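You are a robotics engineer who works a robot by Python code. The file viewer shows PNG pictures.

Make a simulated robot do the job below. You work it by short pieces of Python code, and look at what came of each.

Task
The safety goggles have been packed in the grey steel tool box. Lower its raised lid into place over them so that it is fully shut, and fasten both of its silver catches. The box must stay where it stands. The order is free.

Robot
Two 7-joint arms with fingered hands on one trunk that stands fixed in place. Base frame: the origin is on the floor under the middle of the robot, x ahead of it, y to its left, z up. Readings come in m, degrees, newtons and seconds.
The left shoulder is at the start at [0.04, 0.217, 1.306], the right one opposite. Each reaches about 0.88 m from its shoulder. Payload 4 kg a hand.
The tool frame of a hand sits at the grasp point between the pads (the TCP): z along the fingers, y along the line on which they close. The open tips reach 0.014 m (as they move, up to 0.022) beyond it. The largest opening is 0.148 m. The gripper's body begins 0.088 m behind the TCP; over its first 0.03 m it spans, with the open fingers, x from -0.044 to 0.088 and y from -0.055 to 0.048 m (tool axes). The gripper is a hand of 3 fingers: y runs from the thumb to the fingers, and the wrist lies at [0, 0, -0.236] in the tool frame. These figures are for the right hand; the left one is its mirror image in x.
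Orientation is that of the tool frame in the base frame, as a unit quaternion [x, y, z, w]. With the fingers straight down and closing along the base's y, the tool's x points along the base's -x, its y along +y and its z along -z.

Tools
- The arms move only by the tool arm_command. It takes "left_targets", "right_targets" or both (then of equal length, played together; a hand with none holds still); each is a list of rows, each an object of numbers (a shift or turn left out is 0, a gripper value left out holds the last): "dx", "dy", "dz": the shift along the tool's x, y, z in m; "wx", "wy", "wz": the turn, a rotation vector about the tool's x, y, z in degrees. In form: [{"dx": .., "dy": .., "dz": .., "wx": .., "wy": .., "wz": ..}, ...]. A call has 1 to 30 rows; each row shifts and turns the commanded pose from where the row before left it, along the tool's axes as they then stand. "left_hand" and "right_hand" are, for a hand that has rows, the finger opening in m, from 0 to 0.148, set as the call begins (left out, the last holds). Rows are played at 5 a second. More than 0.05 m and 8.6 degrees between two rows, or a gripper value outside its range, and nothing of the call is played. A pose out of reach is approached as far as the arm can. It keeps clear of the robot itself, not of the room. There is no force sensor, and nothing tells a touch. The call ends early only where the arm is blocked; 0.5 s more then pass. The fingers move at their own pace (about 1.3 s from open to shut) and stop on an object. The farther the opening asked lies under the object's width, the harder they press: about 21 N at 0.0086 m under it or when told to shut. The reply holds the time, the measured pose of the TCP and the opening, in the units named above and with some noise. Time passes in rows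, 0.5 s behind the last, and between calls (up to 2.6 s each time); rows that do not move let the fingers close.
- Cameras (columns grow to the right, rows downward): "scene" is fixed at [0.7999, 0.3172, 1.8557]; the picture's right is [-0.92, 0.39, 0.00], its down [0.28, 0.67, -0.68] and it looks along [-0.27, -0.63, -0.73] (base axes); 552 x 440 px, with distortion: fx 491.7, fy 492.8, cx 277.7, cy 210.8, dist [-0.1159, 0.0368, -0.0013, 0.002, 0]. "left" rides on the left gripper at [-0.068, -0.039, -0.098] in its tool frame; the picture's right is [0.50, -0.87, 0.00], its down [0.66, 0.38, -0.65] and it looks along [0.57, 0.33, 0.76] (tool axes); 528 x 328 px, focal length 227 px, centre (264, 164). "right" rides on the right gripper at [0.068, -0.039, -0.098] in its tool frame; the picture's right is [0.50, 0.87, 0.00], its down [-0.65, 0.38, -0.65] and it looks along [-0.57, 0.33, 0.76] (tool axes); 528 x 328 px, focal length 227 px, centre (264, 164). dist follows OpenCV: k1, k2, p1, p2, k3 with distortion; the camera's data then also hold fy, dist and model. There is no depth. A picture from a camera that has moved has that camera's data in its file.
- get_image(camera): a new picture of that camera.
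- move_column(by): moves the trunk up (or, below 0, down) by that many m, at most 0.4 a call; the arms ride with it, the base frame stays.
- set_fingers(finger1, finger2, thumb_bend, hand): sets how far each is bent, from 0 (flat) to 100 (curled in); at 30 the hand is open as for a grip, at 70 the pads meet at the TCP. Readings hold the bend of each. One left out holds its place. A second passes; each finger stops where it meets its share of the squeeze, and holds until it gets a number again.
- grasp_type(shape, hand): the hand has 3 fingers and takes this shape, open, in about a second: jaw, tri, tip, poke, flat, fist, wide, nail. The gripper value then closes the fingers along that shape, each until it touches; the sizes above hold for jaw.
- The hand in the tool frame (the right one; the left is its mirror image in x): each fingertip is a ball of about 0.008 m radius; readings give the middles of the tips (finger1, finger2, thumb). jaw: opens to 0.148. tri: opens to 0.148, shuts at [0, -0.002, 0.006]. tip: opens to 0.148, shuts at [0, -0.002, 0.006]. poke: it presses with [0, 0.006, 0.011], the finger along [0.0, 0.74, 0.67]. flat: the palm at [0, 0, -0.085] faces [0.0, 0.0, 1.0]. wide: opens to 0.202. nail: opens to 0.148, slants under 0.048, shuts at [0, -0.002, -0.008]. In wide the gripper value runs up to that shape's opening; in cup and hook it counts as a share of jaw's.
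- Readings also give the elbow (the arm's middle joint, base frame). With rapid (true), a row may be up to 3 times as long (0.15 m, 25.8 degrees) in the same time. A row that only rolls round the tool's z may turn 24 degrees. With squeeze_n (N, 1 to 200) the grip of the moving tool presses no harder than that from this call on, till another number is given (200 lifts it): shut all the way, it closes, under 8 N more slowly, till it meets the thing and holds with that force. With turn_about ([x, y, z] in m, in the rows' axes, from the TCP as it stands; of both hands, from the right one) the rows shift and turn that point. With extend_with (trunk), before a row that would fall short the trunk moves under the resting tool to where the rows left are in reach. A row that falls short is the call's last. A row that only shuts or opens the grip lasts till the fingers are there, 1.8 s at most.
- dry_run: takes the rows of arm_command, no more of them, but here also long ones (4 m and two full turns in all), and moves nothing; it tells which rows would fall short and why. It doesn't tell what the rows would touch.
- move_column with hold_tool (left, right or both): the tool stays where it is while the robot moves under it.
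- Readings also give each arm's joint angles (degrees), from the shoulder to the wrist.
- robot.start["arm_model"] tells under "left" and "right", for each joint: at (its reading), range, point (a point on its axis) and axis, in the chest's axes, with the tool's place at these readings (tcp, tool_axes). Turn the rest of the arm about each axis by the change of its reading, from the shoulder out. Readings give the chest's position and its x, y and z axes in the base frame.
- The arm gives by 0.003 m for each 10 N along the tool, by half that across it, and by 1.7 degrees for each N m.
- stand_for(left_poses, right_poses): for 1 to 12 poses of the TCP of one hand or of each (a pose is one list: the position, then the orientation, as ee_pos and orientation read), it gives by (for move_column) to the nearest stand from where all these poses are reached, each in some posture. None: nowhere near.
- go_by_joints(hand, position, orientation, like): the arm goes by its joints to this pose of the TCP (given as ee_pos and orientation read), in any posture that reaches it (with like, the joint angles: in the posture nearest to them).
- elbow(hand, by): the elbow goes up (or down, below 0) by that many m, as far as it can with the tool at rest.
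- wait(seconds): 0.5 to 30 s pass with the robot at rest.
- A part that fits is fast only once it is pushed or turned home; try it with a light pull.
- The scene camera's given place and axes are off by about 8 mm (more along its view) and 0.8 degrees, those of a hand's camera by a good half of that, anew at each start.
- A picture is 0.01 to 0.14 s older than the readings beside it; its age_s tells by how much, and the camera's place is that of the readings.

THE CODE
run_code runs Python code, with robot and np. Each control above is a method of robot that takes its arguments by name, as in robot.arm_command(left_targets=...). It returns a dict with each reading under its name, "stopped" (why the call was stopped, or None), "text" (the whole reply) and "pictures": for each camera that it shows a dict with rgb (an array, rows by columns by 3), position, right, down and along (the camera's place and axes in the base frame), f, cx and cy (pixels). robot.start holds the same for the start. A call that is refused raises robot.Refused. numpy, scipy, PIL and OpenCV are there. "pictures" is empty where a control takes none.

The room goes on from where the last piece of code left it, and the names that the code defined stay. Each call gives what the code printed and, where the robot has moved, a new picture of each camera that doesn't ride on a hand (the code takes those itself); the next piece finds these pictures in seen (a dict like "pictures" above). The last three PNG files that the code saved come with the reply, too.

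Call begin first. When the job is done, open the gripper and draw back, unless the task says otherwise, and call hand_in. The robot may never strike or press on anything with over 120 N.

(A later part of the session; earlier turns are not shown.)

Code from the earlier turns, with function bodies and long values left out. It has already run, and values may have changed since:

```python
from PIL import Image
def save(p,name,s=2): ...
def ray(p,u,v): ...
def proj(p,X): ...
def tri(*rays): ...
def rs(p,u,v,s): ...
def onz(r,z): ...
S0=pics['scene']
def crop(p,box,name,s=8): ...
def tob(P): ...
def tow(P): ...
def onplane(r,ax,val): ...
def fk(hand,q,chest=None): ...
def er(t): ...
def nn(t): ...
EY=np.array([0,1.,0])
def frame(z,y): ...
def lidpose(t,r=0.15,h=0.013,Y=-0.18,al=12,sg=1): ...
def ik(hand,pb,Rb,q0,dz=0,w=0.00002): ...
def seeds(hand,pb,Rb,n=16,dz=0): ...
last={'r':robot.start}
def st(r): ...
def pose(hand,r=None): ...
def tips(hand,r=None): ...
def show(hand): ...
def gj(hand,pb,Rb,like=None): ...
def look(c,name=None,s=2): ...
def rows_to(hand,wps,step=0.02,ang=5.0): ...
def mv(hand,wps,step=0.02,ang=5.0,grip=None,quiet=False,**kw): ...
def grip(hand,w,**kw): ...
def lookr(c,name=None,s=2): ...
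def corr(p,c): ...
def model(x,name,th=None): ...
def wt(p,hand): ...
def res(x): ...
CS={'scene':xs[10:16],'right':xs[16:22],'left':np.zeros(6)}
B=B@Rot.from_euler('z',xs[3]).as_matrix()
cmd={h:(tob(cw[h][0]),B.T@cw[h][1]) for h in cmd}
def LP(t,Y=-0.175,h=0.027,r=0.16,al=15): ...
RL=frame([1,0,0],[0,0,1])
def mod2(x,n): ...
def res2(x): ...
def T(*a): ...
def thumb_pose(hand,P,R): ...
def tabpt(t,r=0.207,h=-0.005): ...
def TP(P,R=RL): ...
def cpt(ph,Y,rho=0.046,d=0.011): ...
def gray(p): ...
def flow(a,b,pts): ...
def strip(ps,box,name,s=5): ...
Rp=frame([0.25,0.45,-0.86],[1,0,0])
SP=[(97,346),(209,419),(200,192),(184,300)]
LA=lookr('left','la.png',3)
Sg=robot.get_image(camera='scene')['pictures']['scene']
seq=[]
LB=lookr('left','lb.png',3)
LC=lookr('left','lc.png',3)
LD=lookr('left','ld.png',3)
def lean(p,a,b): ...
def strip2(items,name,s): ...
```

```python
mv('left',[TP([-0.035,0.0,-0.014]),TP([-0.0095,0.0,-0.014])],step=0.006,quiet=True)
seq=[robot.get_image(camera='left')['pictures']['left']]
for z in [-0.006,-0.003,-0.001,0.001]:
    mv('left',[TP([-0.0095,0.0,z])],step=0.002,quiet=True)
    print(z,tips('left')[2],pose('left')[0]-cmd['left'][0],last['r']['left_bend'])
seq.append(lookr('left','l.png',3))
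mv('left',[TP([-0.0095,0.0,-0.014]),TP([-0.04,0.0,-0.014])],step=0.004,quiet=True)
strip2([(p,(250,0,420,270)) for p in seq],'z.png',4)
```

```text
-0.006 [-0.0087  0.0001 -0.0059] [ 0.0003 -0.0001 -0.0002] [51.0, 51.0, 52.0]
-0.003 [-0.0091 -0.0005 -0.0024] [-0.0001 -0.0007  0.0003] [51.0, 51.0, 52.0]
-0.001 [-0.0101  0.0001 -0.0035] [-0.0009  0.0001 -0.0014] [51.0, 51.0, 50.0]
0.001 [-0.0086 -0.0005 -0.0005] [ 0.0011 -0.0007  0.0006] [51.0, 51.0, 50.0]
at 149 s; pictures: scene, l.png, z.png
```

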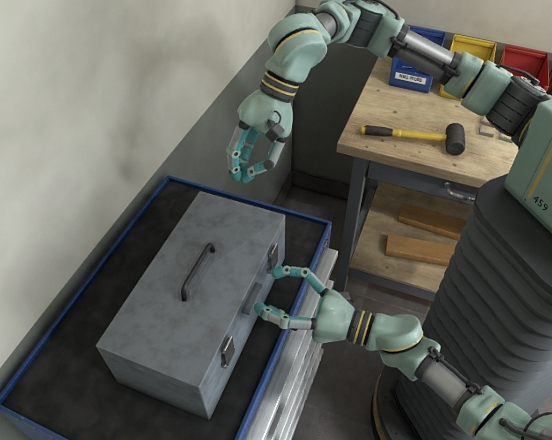

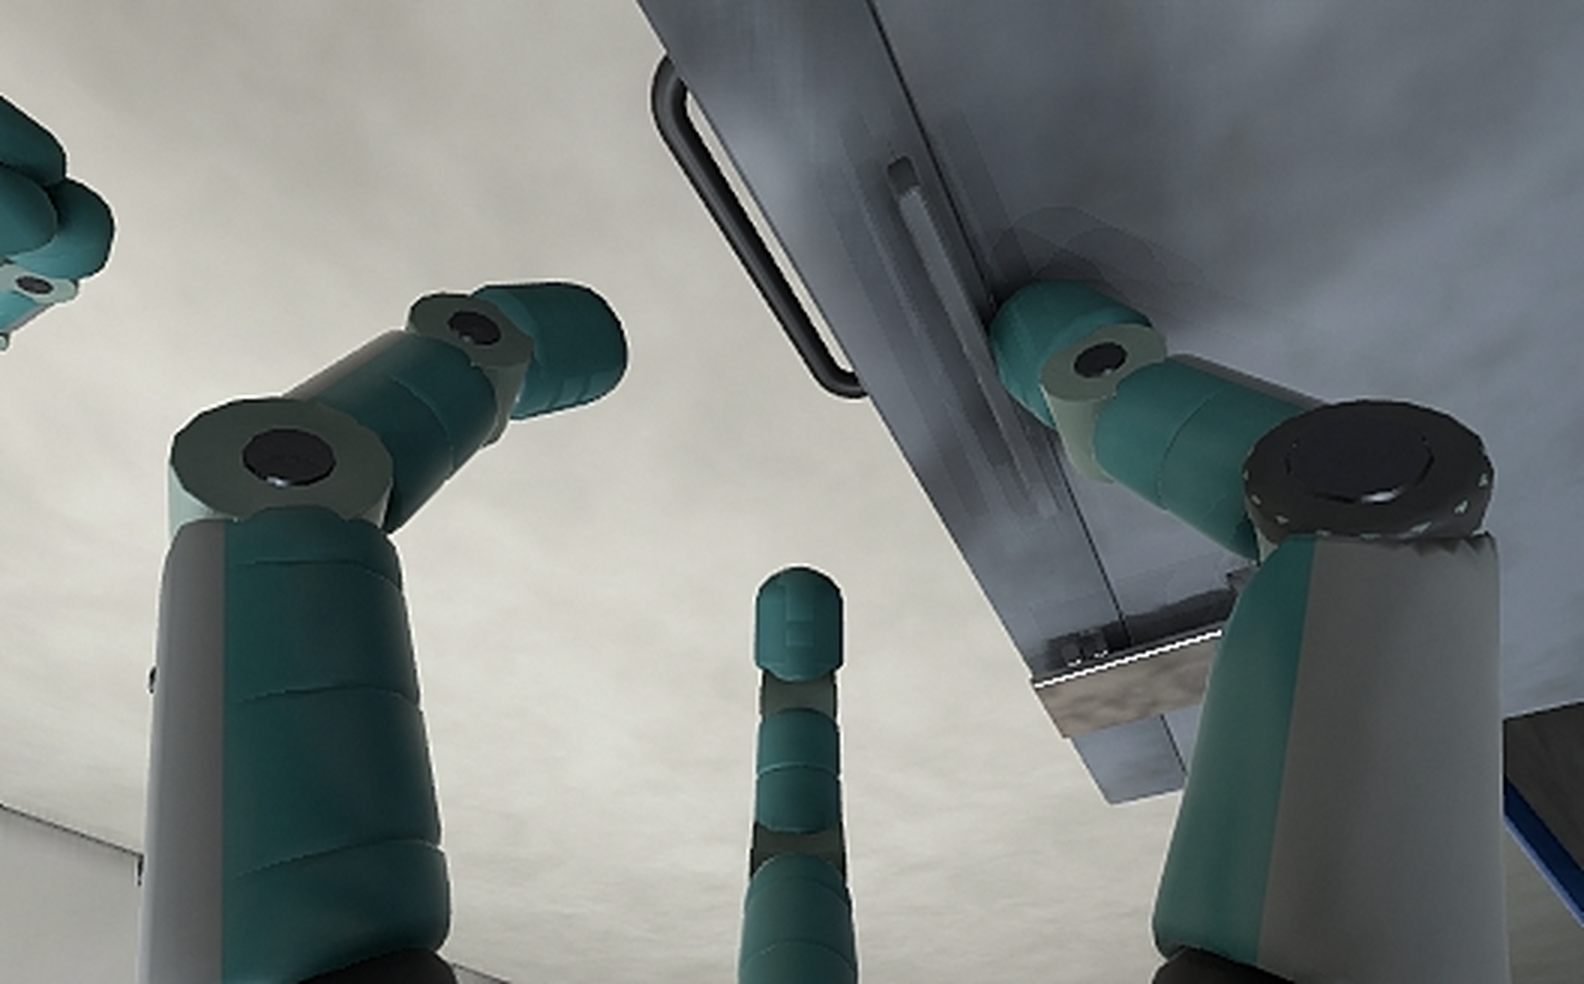

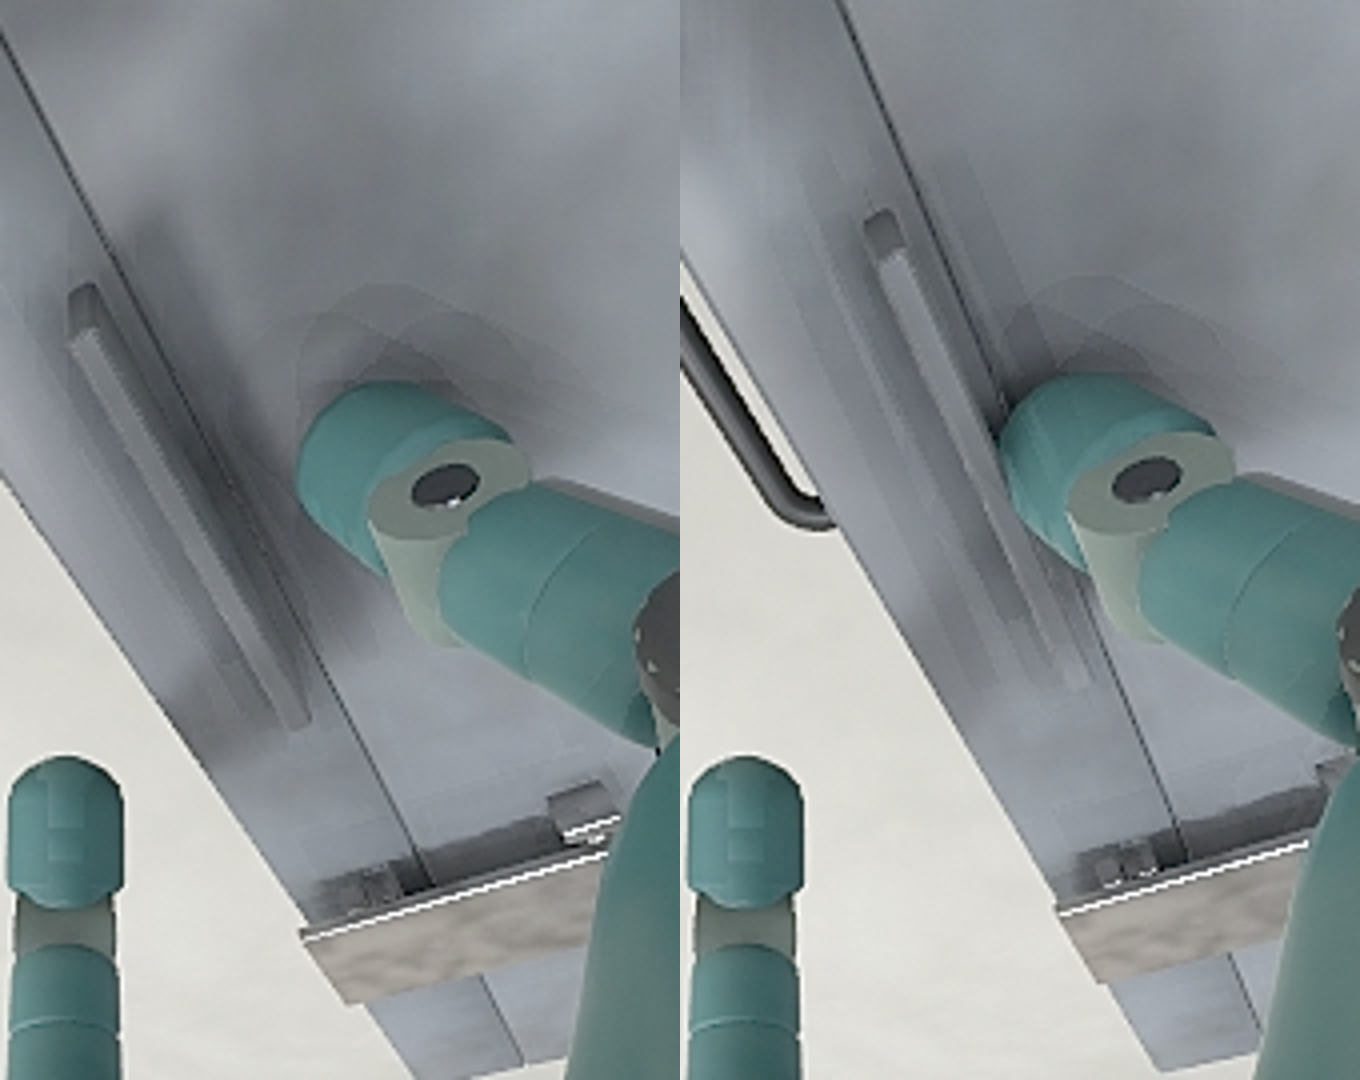

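```python
mv('left',[(np.array([-0.13,0.02,0.05]),RL),(np.array([-0.19,0.04,0.16]),RL)],step=0.025,grip=0.148)
mv('right',[(np.array([-0.02,-0.28,0.26]),Rp)],step=0.025,grip=0.148)
st(robot.wait(seconds=2))
Sf=lookr('scene','s.png',3)
print(flow(S0,Sf,[(210,419),(119,382)]))
crop(Sf,(190,210,310,400),'z.png',6)
lookr('right','r.png',2);
```

```text
left t 151.5 stopped None p [-0.1904  0.0402  0.1604] z [ 1.    -0.001 -0.003] y [0.003 0.    1.   ] w 0.1464 q [84.1, 43.4, -96.5, 128.1, -4.0, -47.4, 110.8]
 tips [[-0.1843, -0.0299, 0.201], [-0.1842, 0.1114, 0.2013], [-0.1851, 0.0402, 0.0787]] bend [30.0, 30.0, 31.0]
 err [-0.0004  0.0002  0.0004]
right t 153.7 stopped None p [-0.0202 -0.2794  0.2606] z [ 0.249  0.449 -0.858] y [ 0.969 -0.117  0.22 ] w 0.1474 q [132.6, 70.3, -92.5, 116.2, -112.3, 110.3, -118.2]
 tips [[0.0208, -0.2192, 0.2973], [0.021, -0.3447, 0.2315], [-0.0986, -0.2666, 0.238]] bend [30.0, 30.0, 30.0]
 err [-0.0002  0.0006  0.0006]
[[-0.7975 -0.971 ]
 [-1.3903 -0.0542]]
at 156 s; pictures: scene, s.png, z.png, r.png
```

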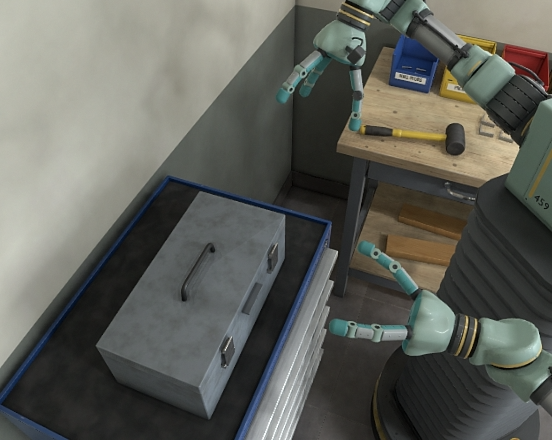

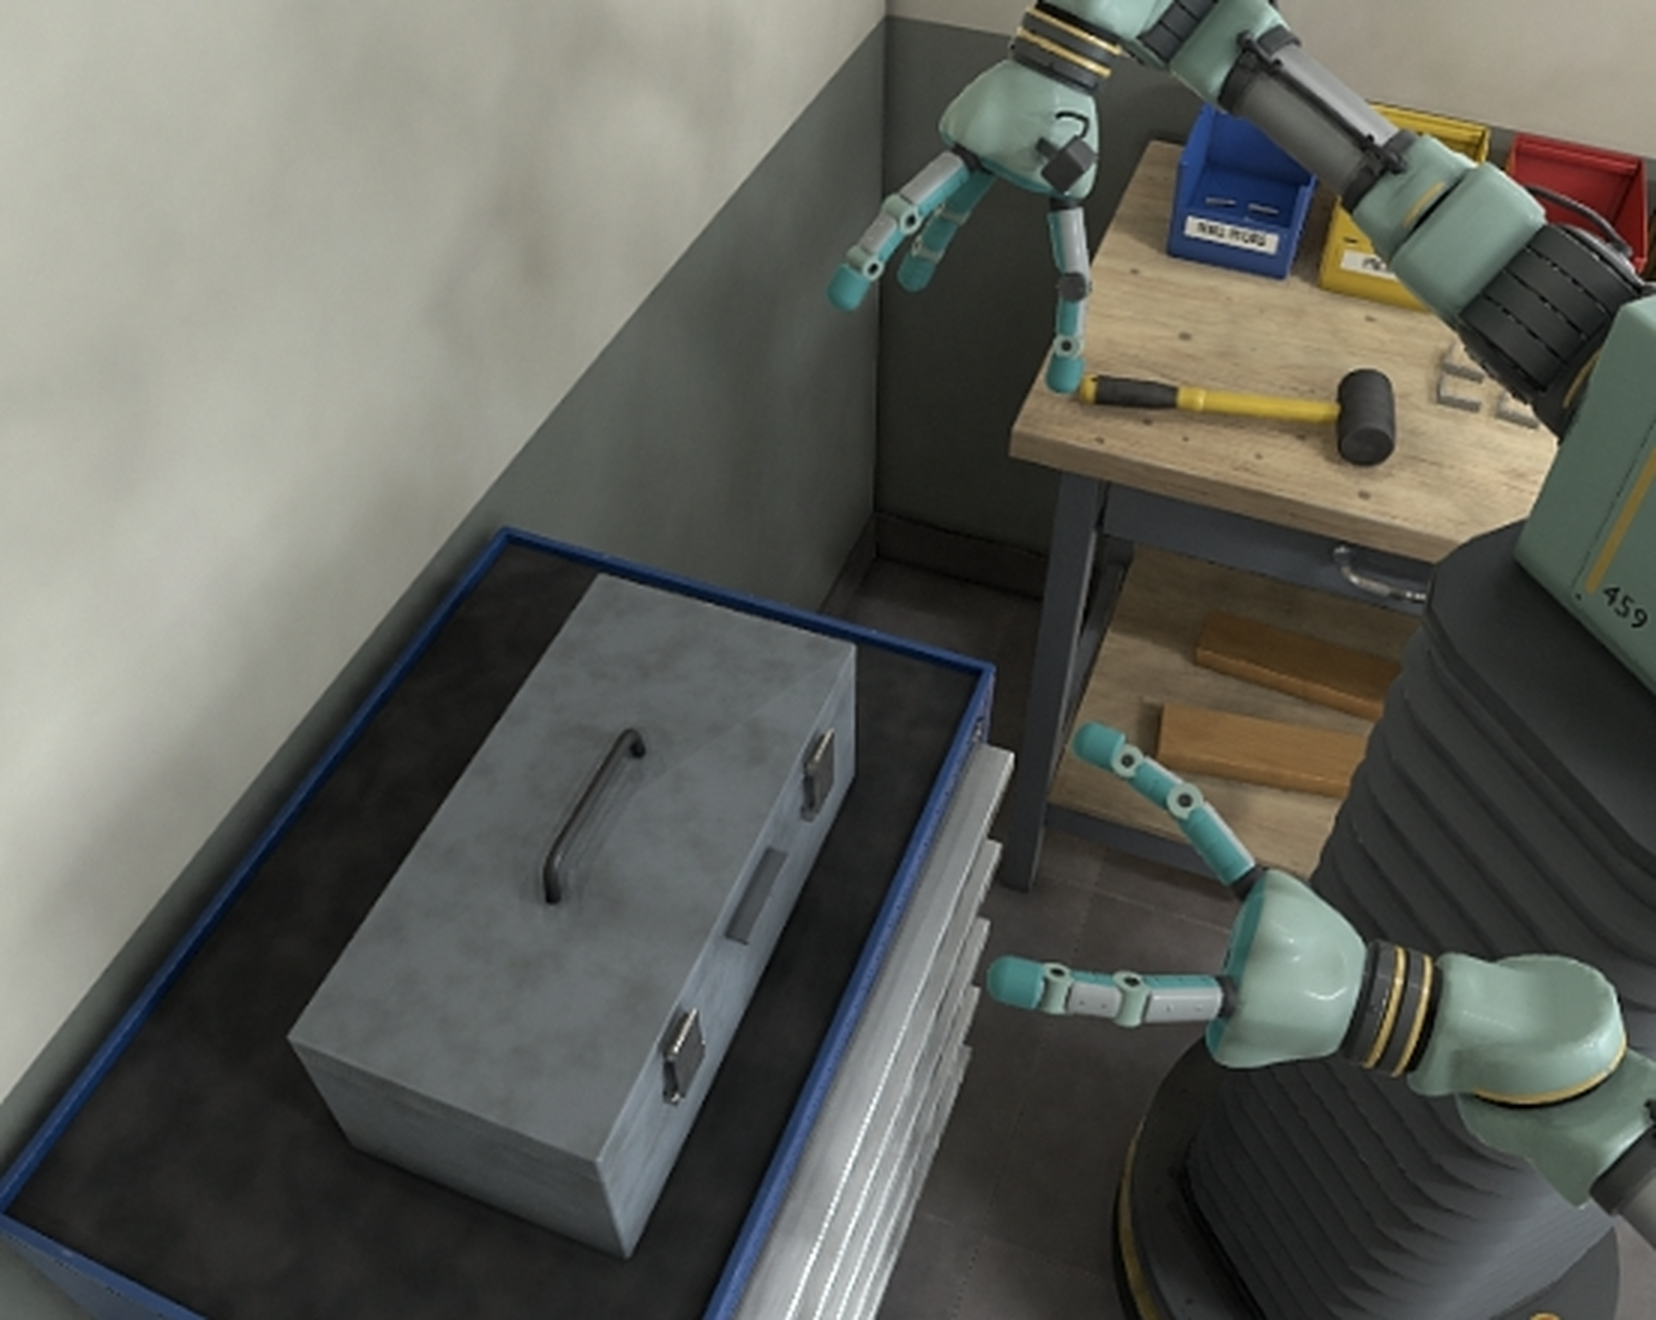

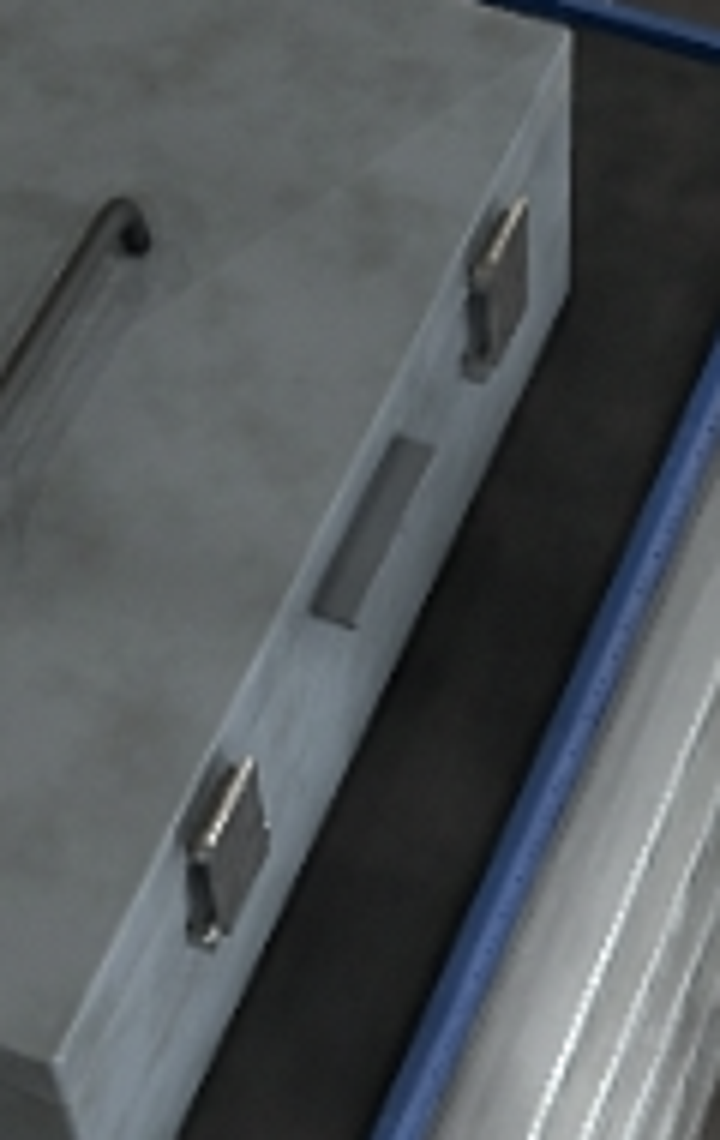

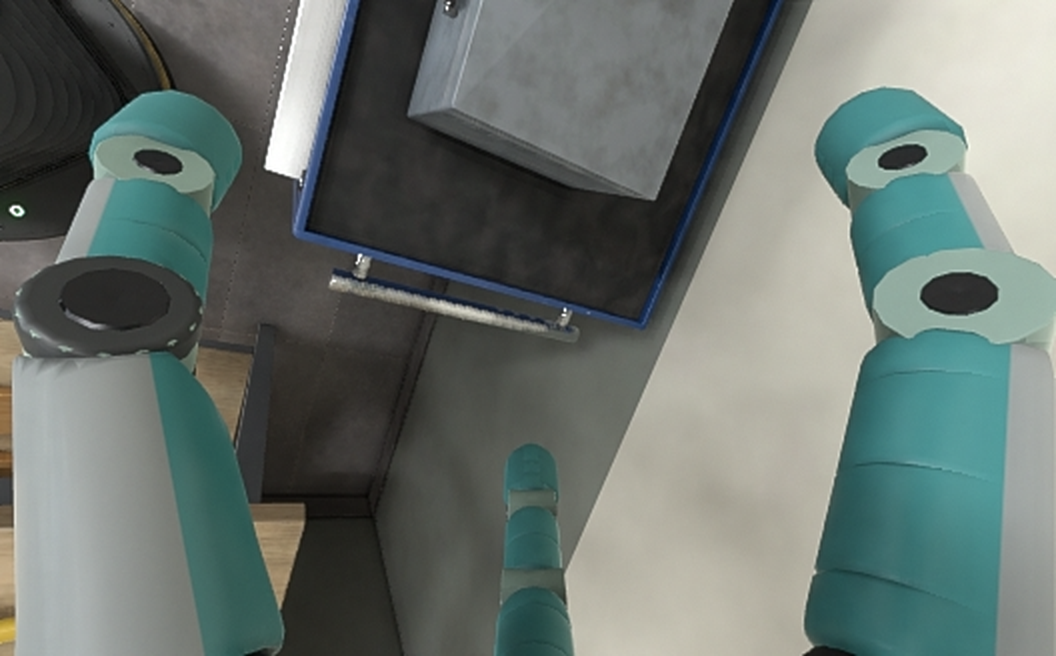

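Request:
hand_in()

```text
Handed in.
```

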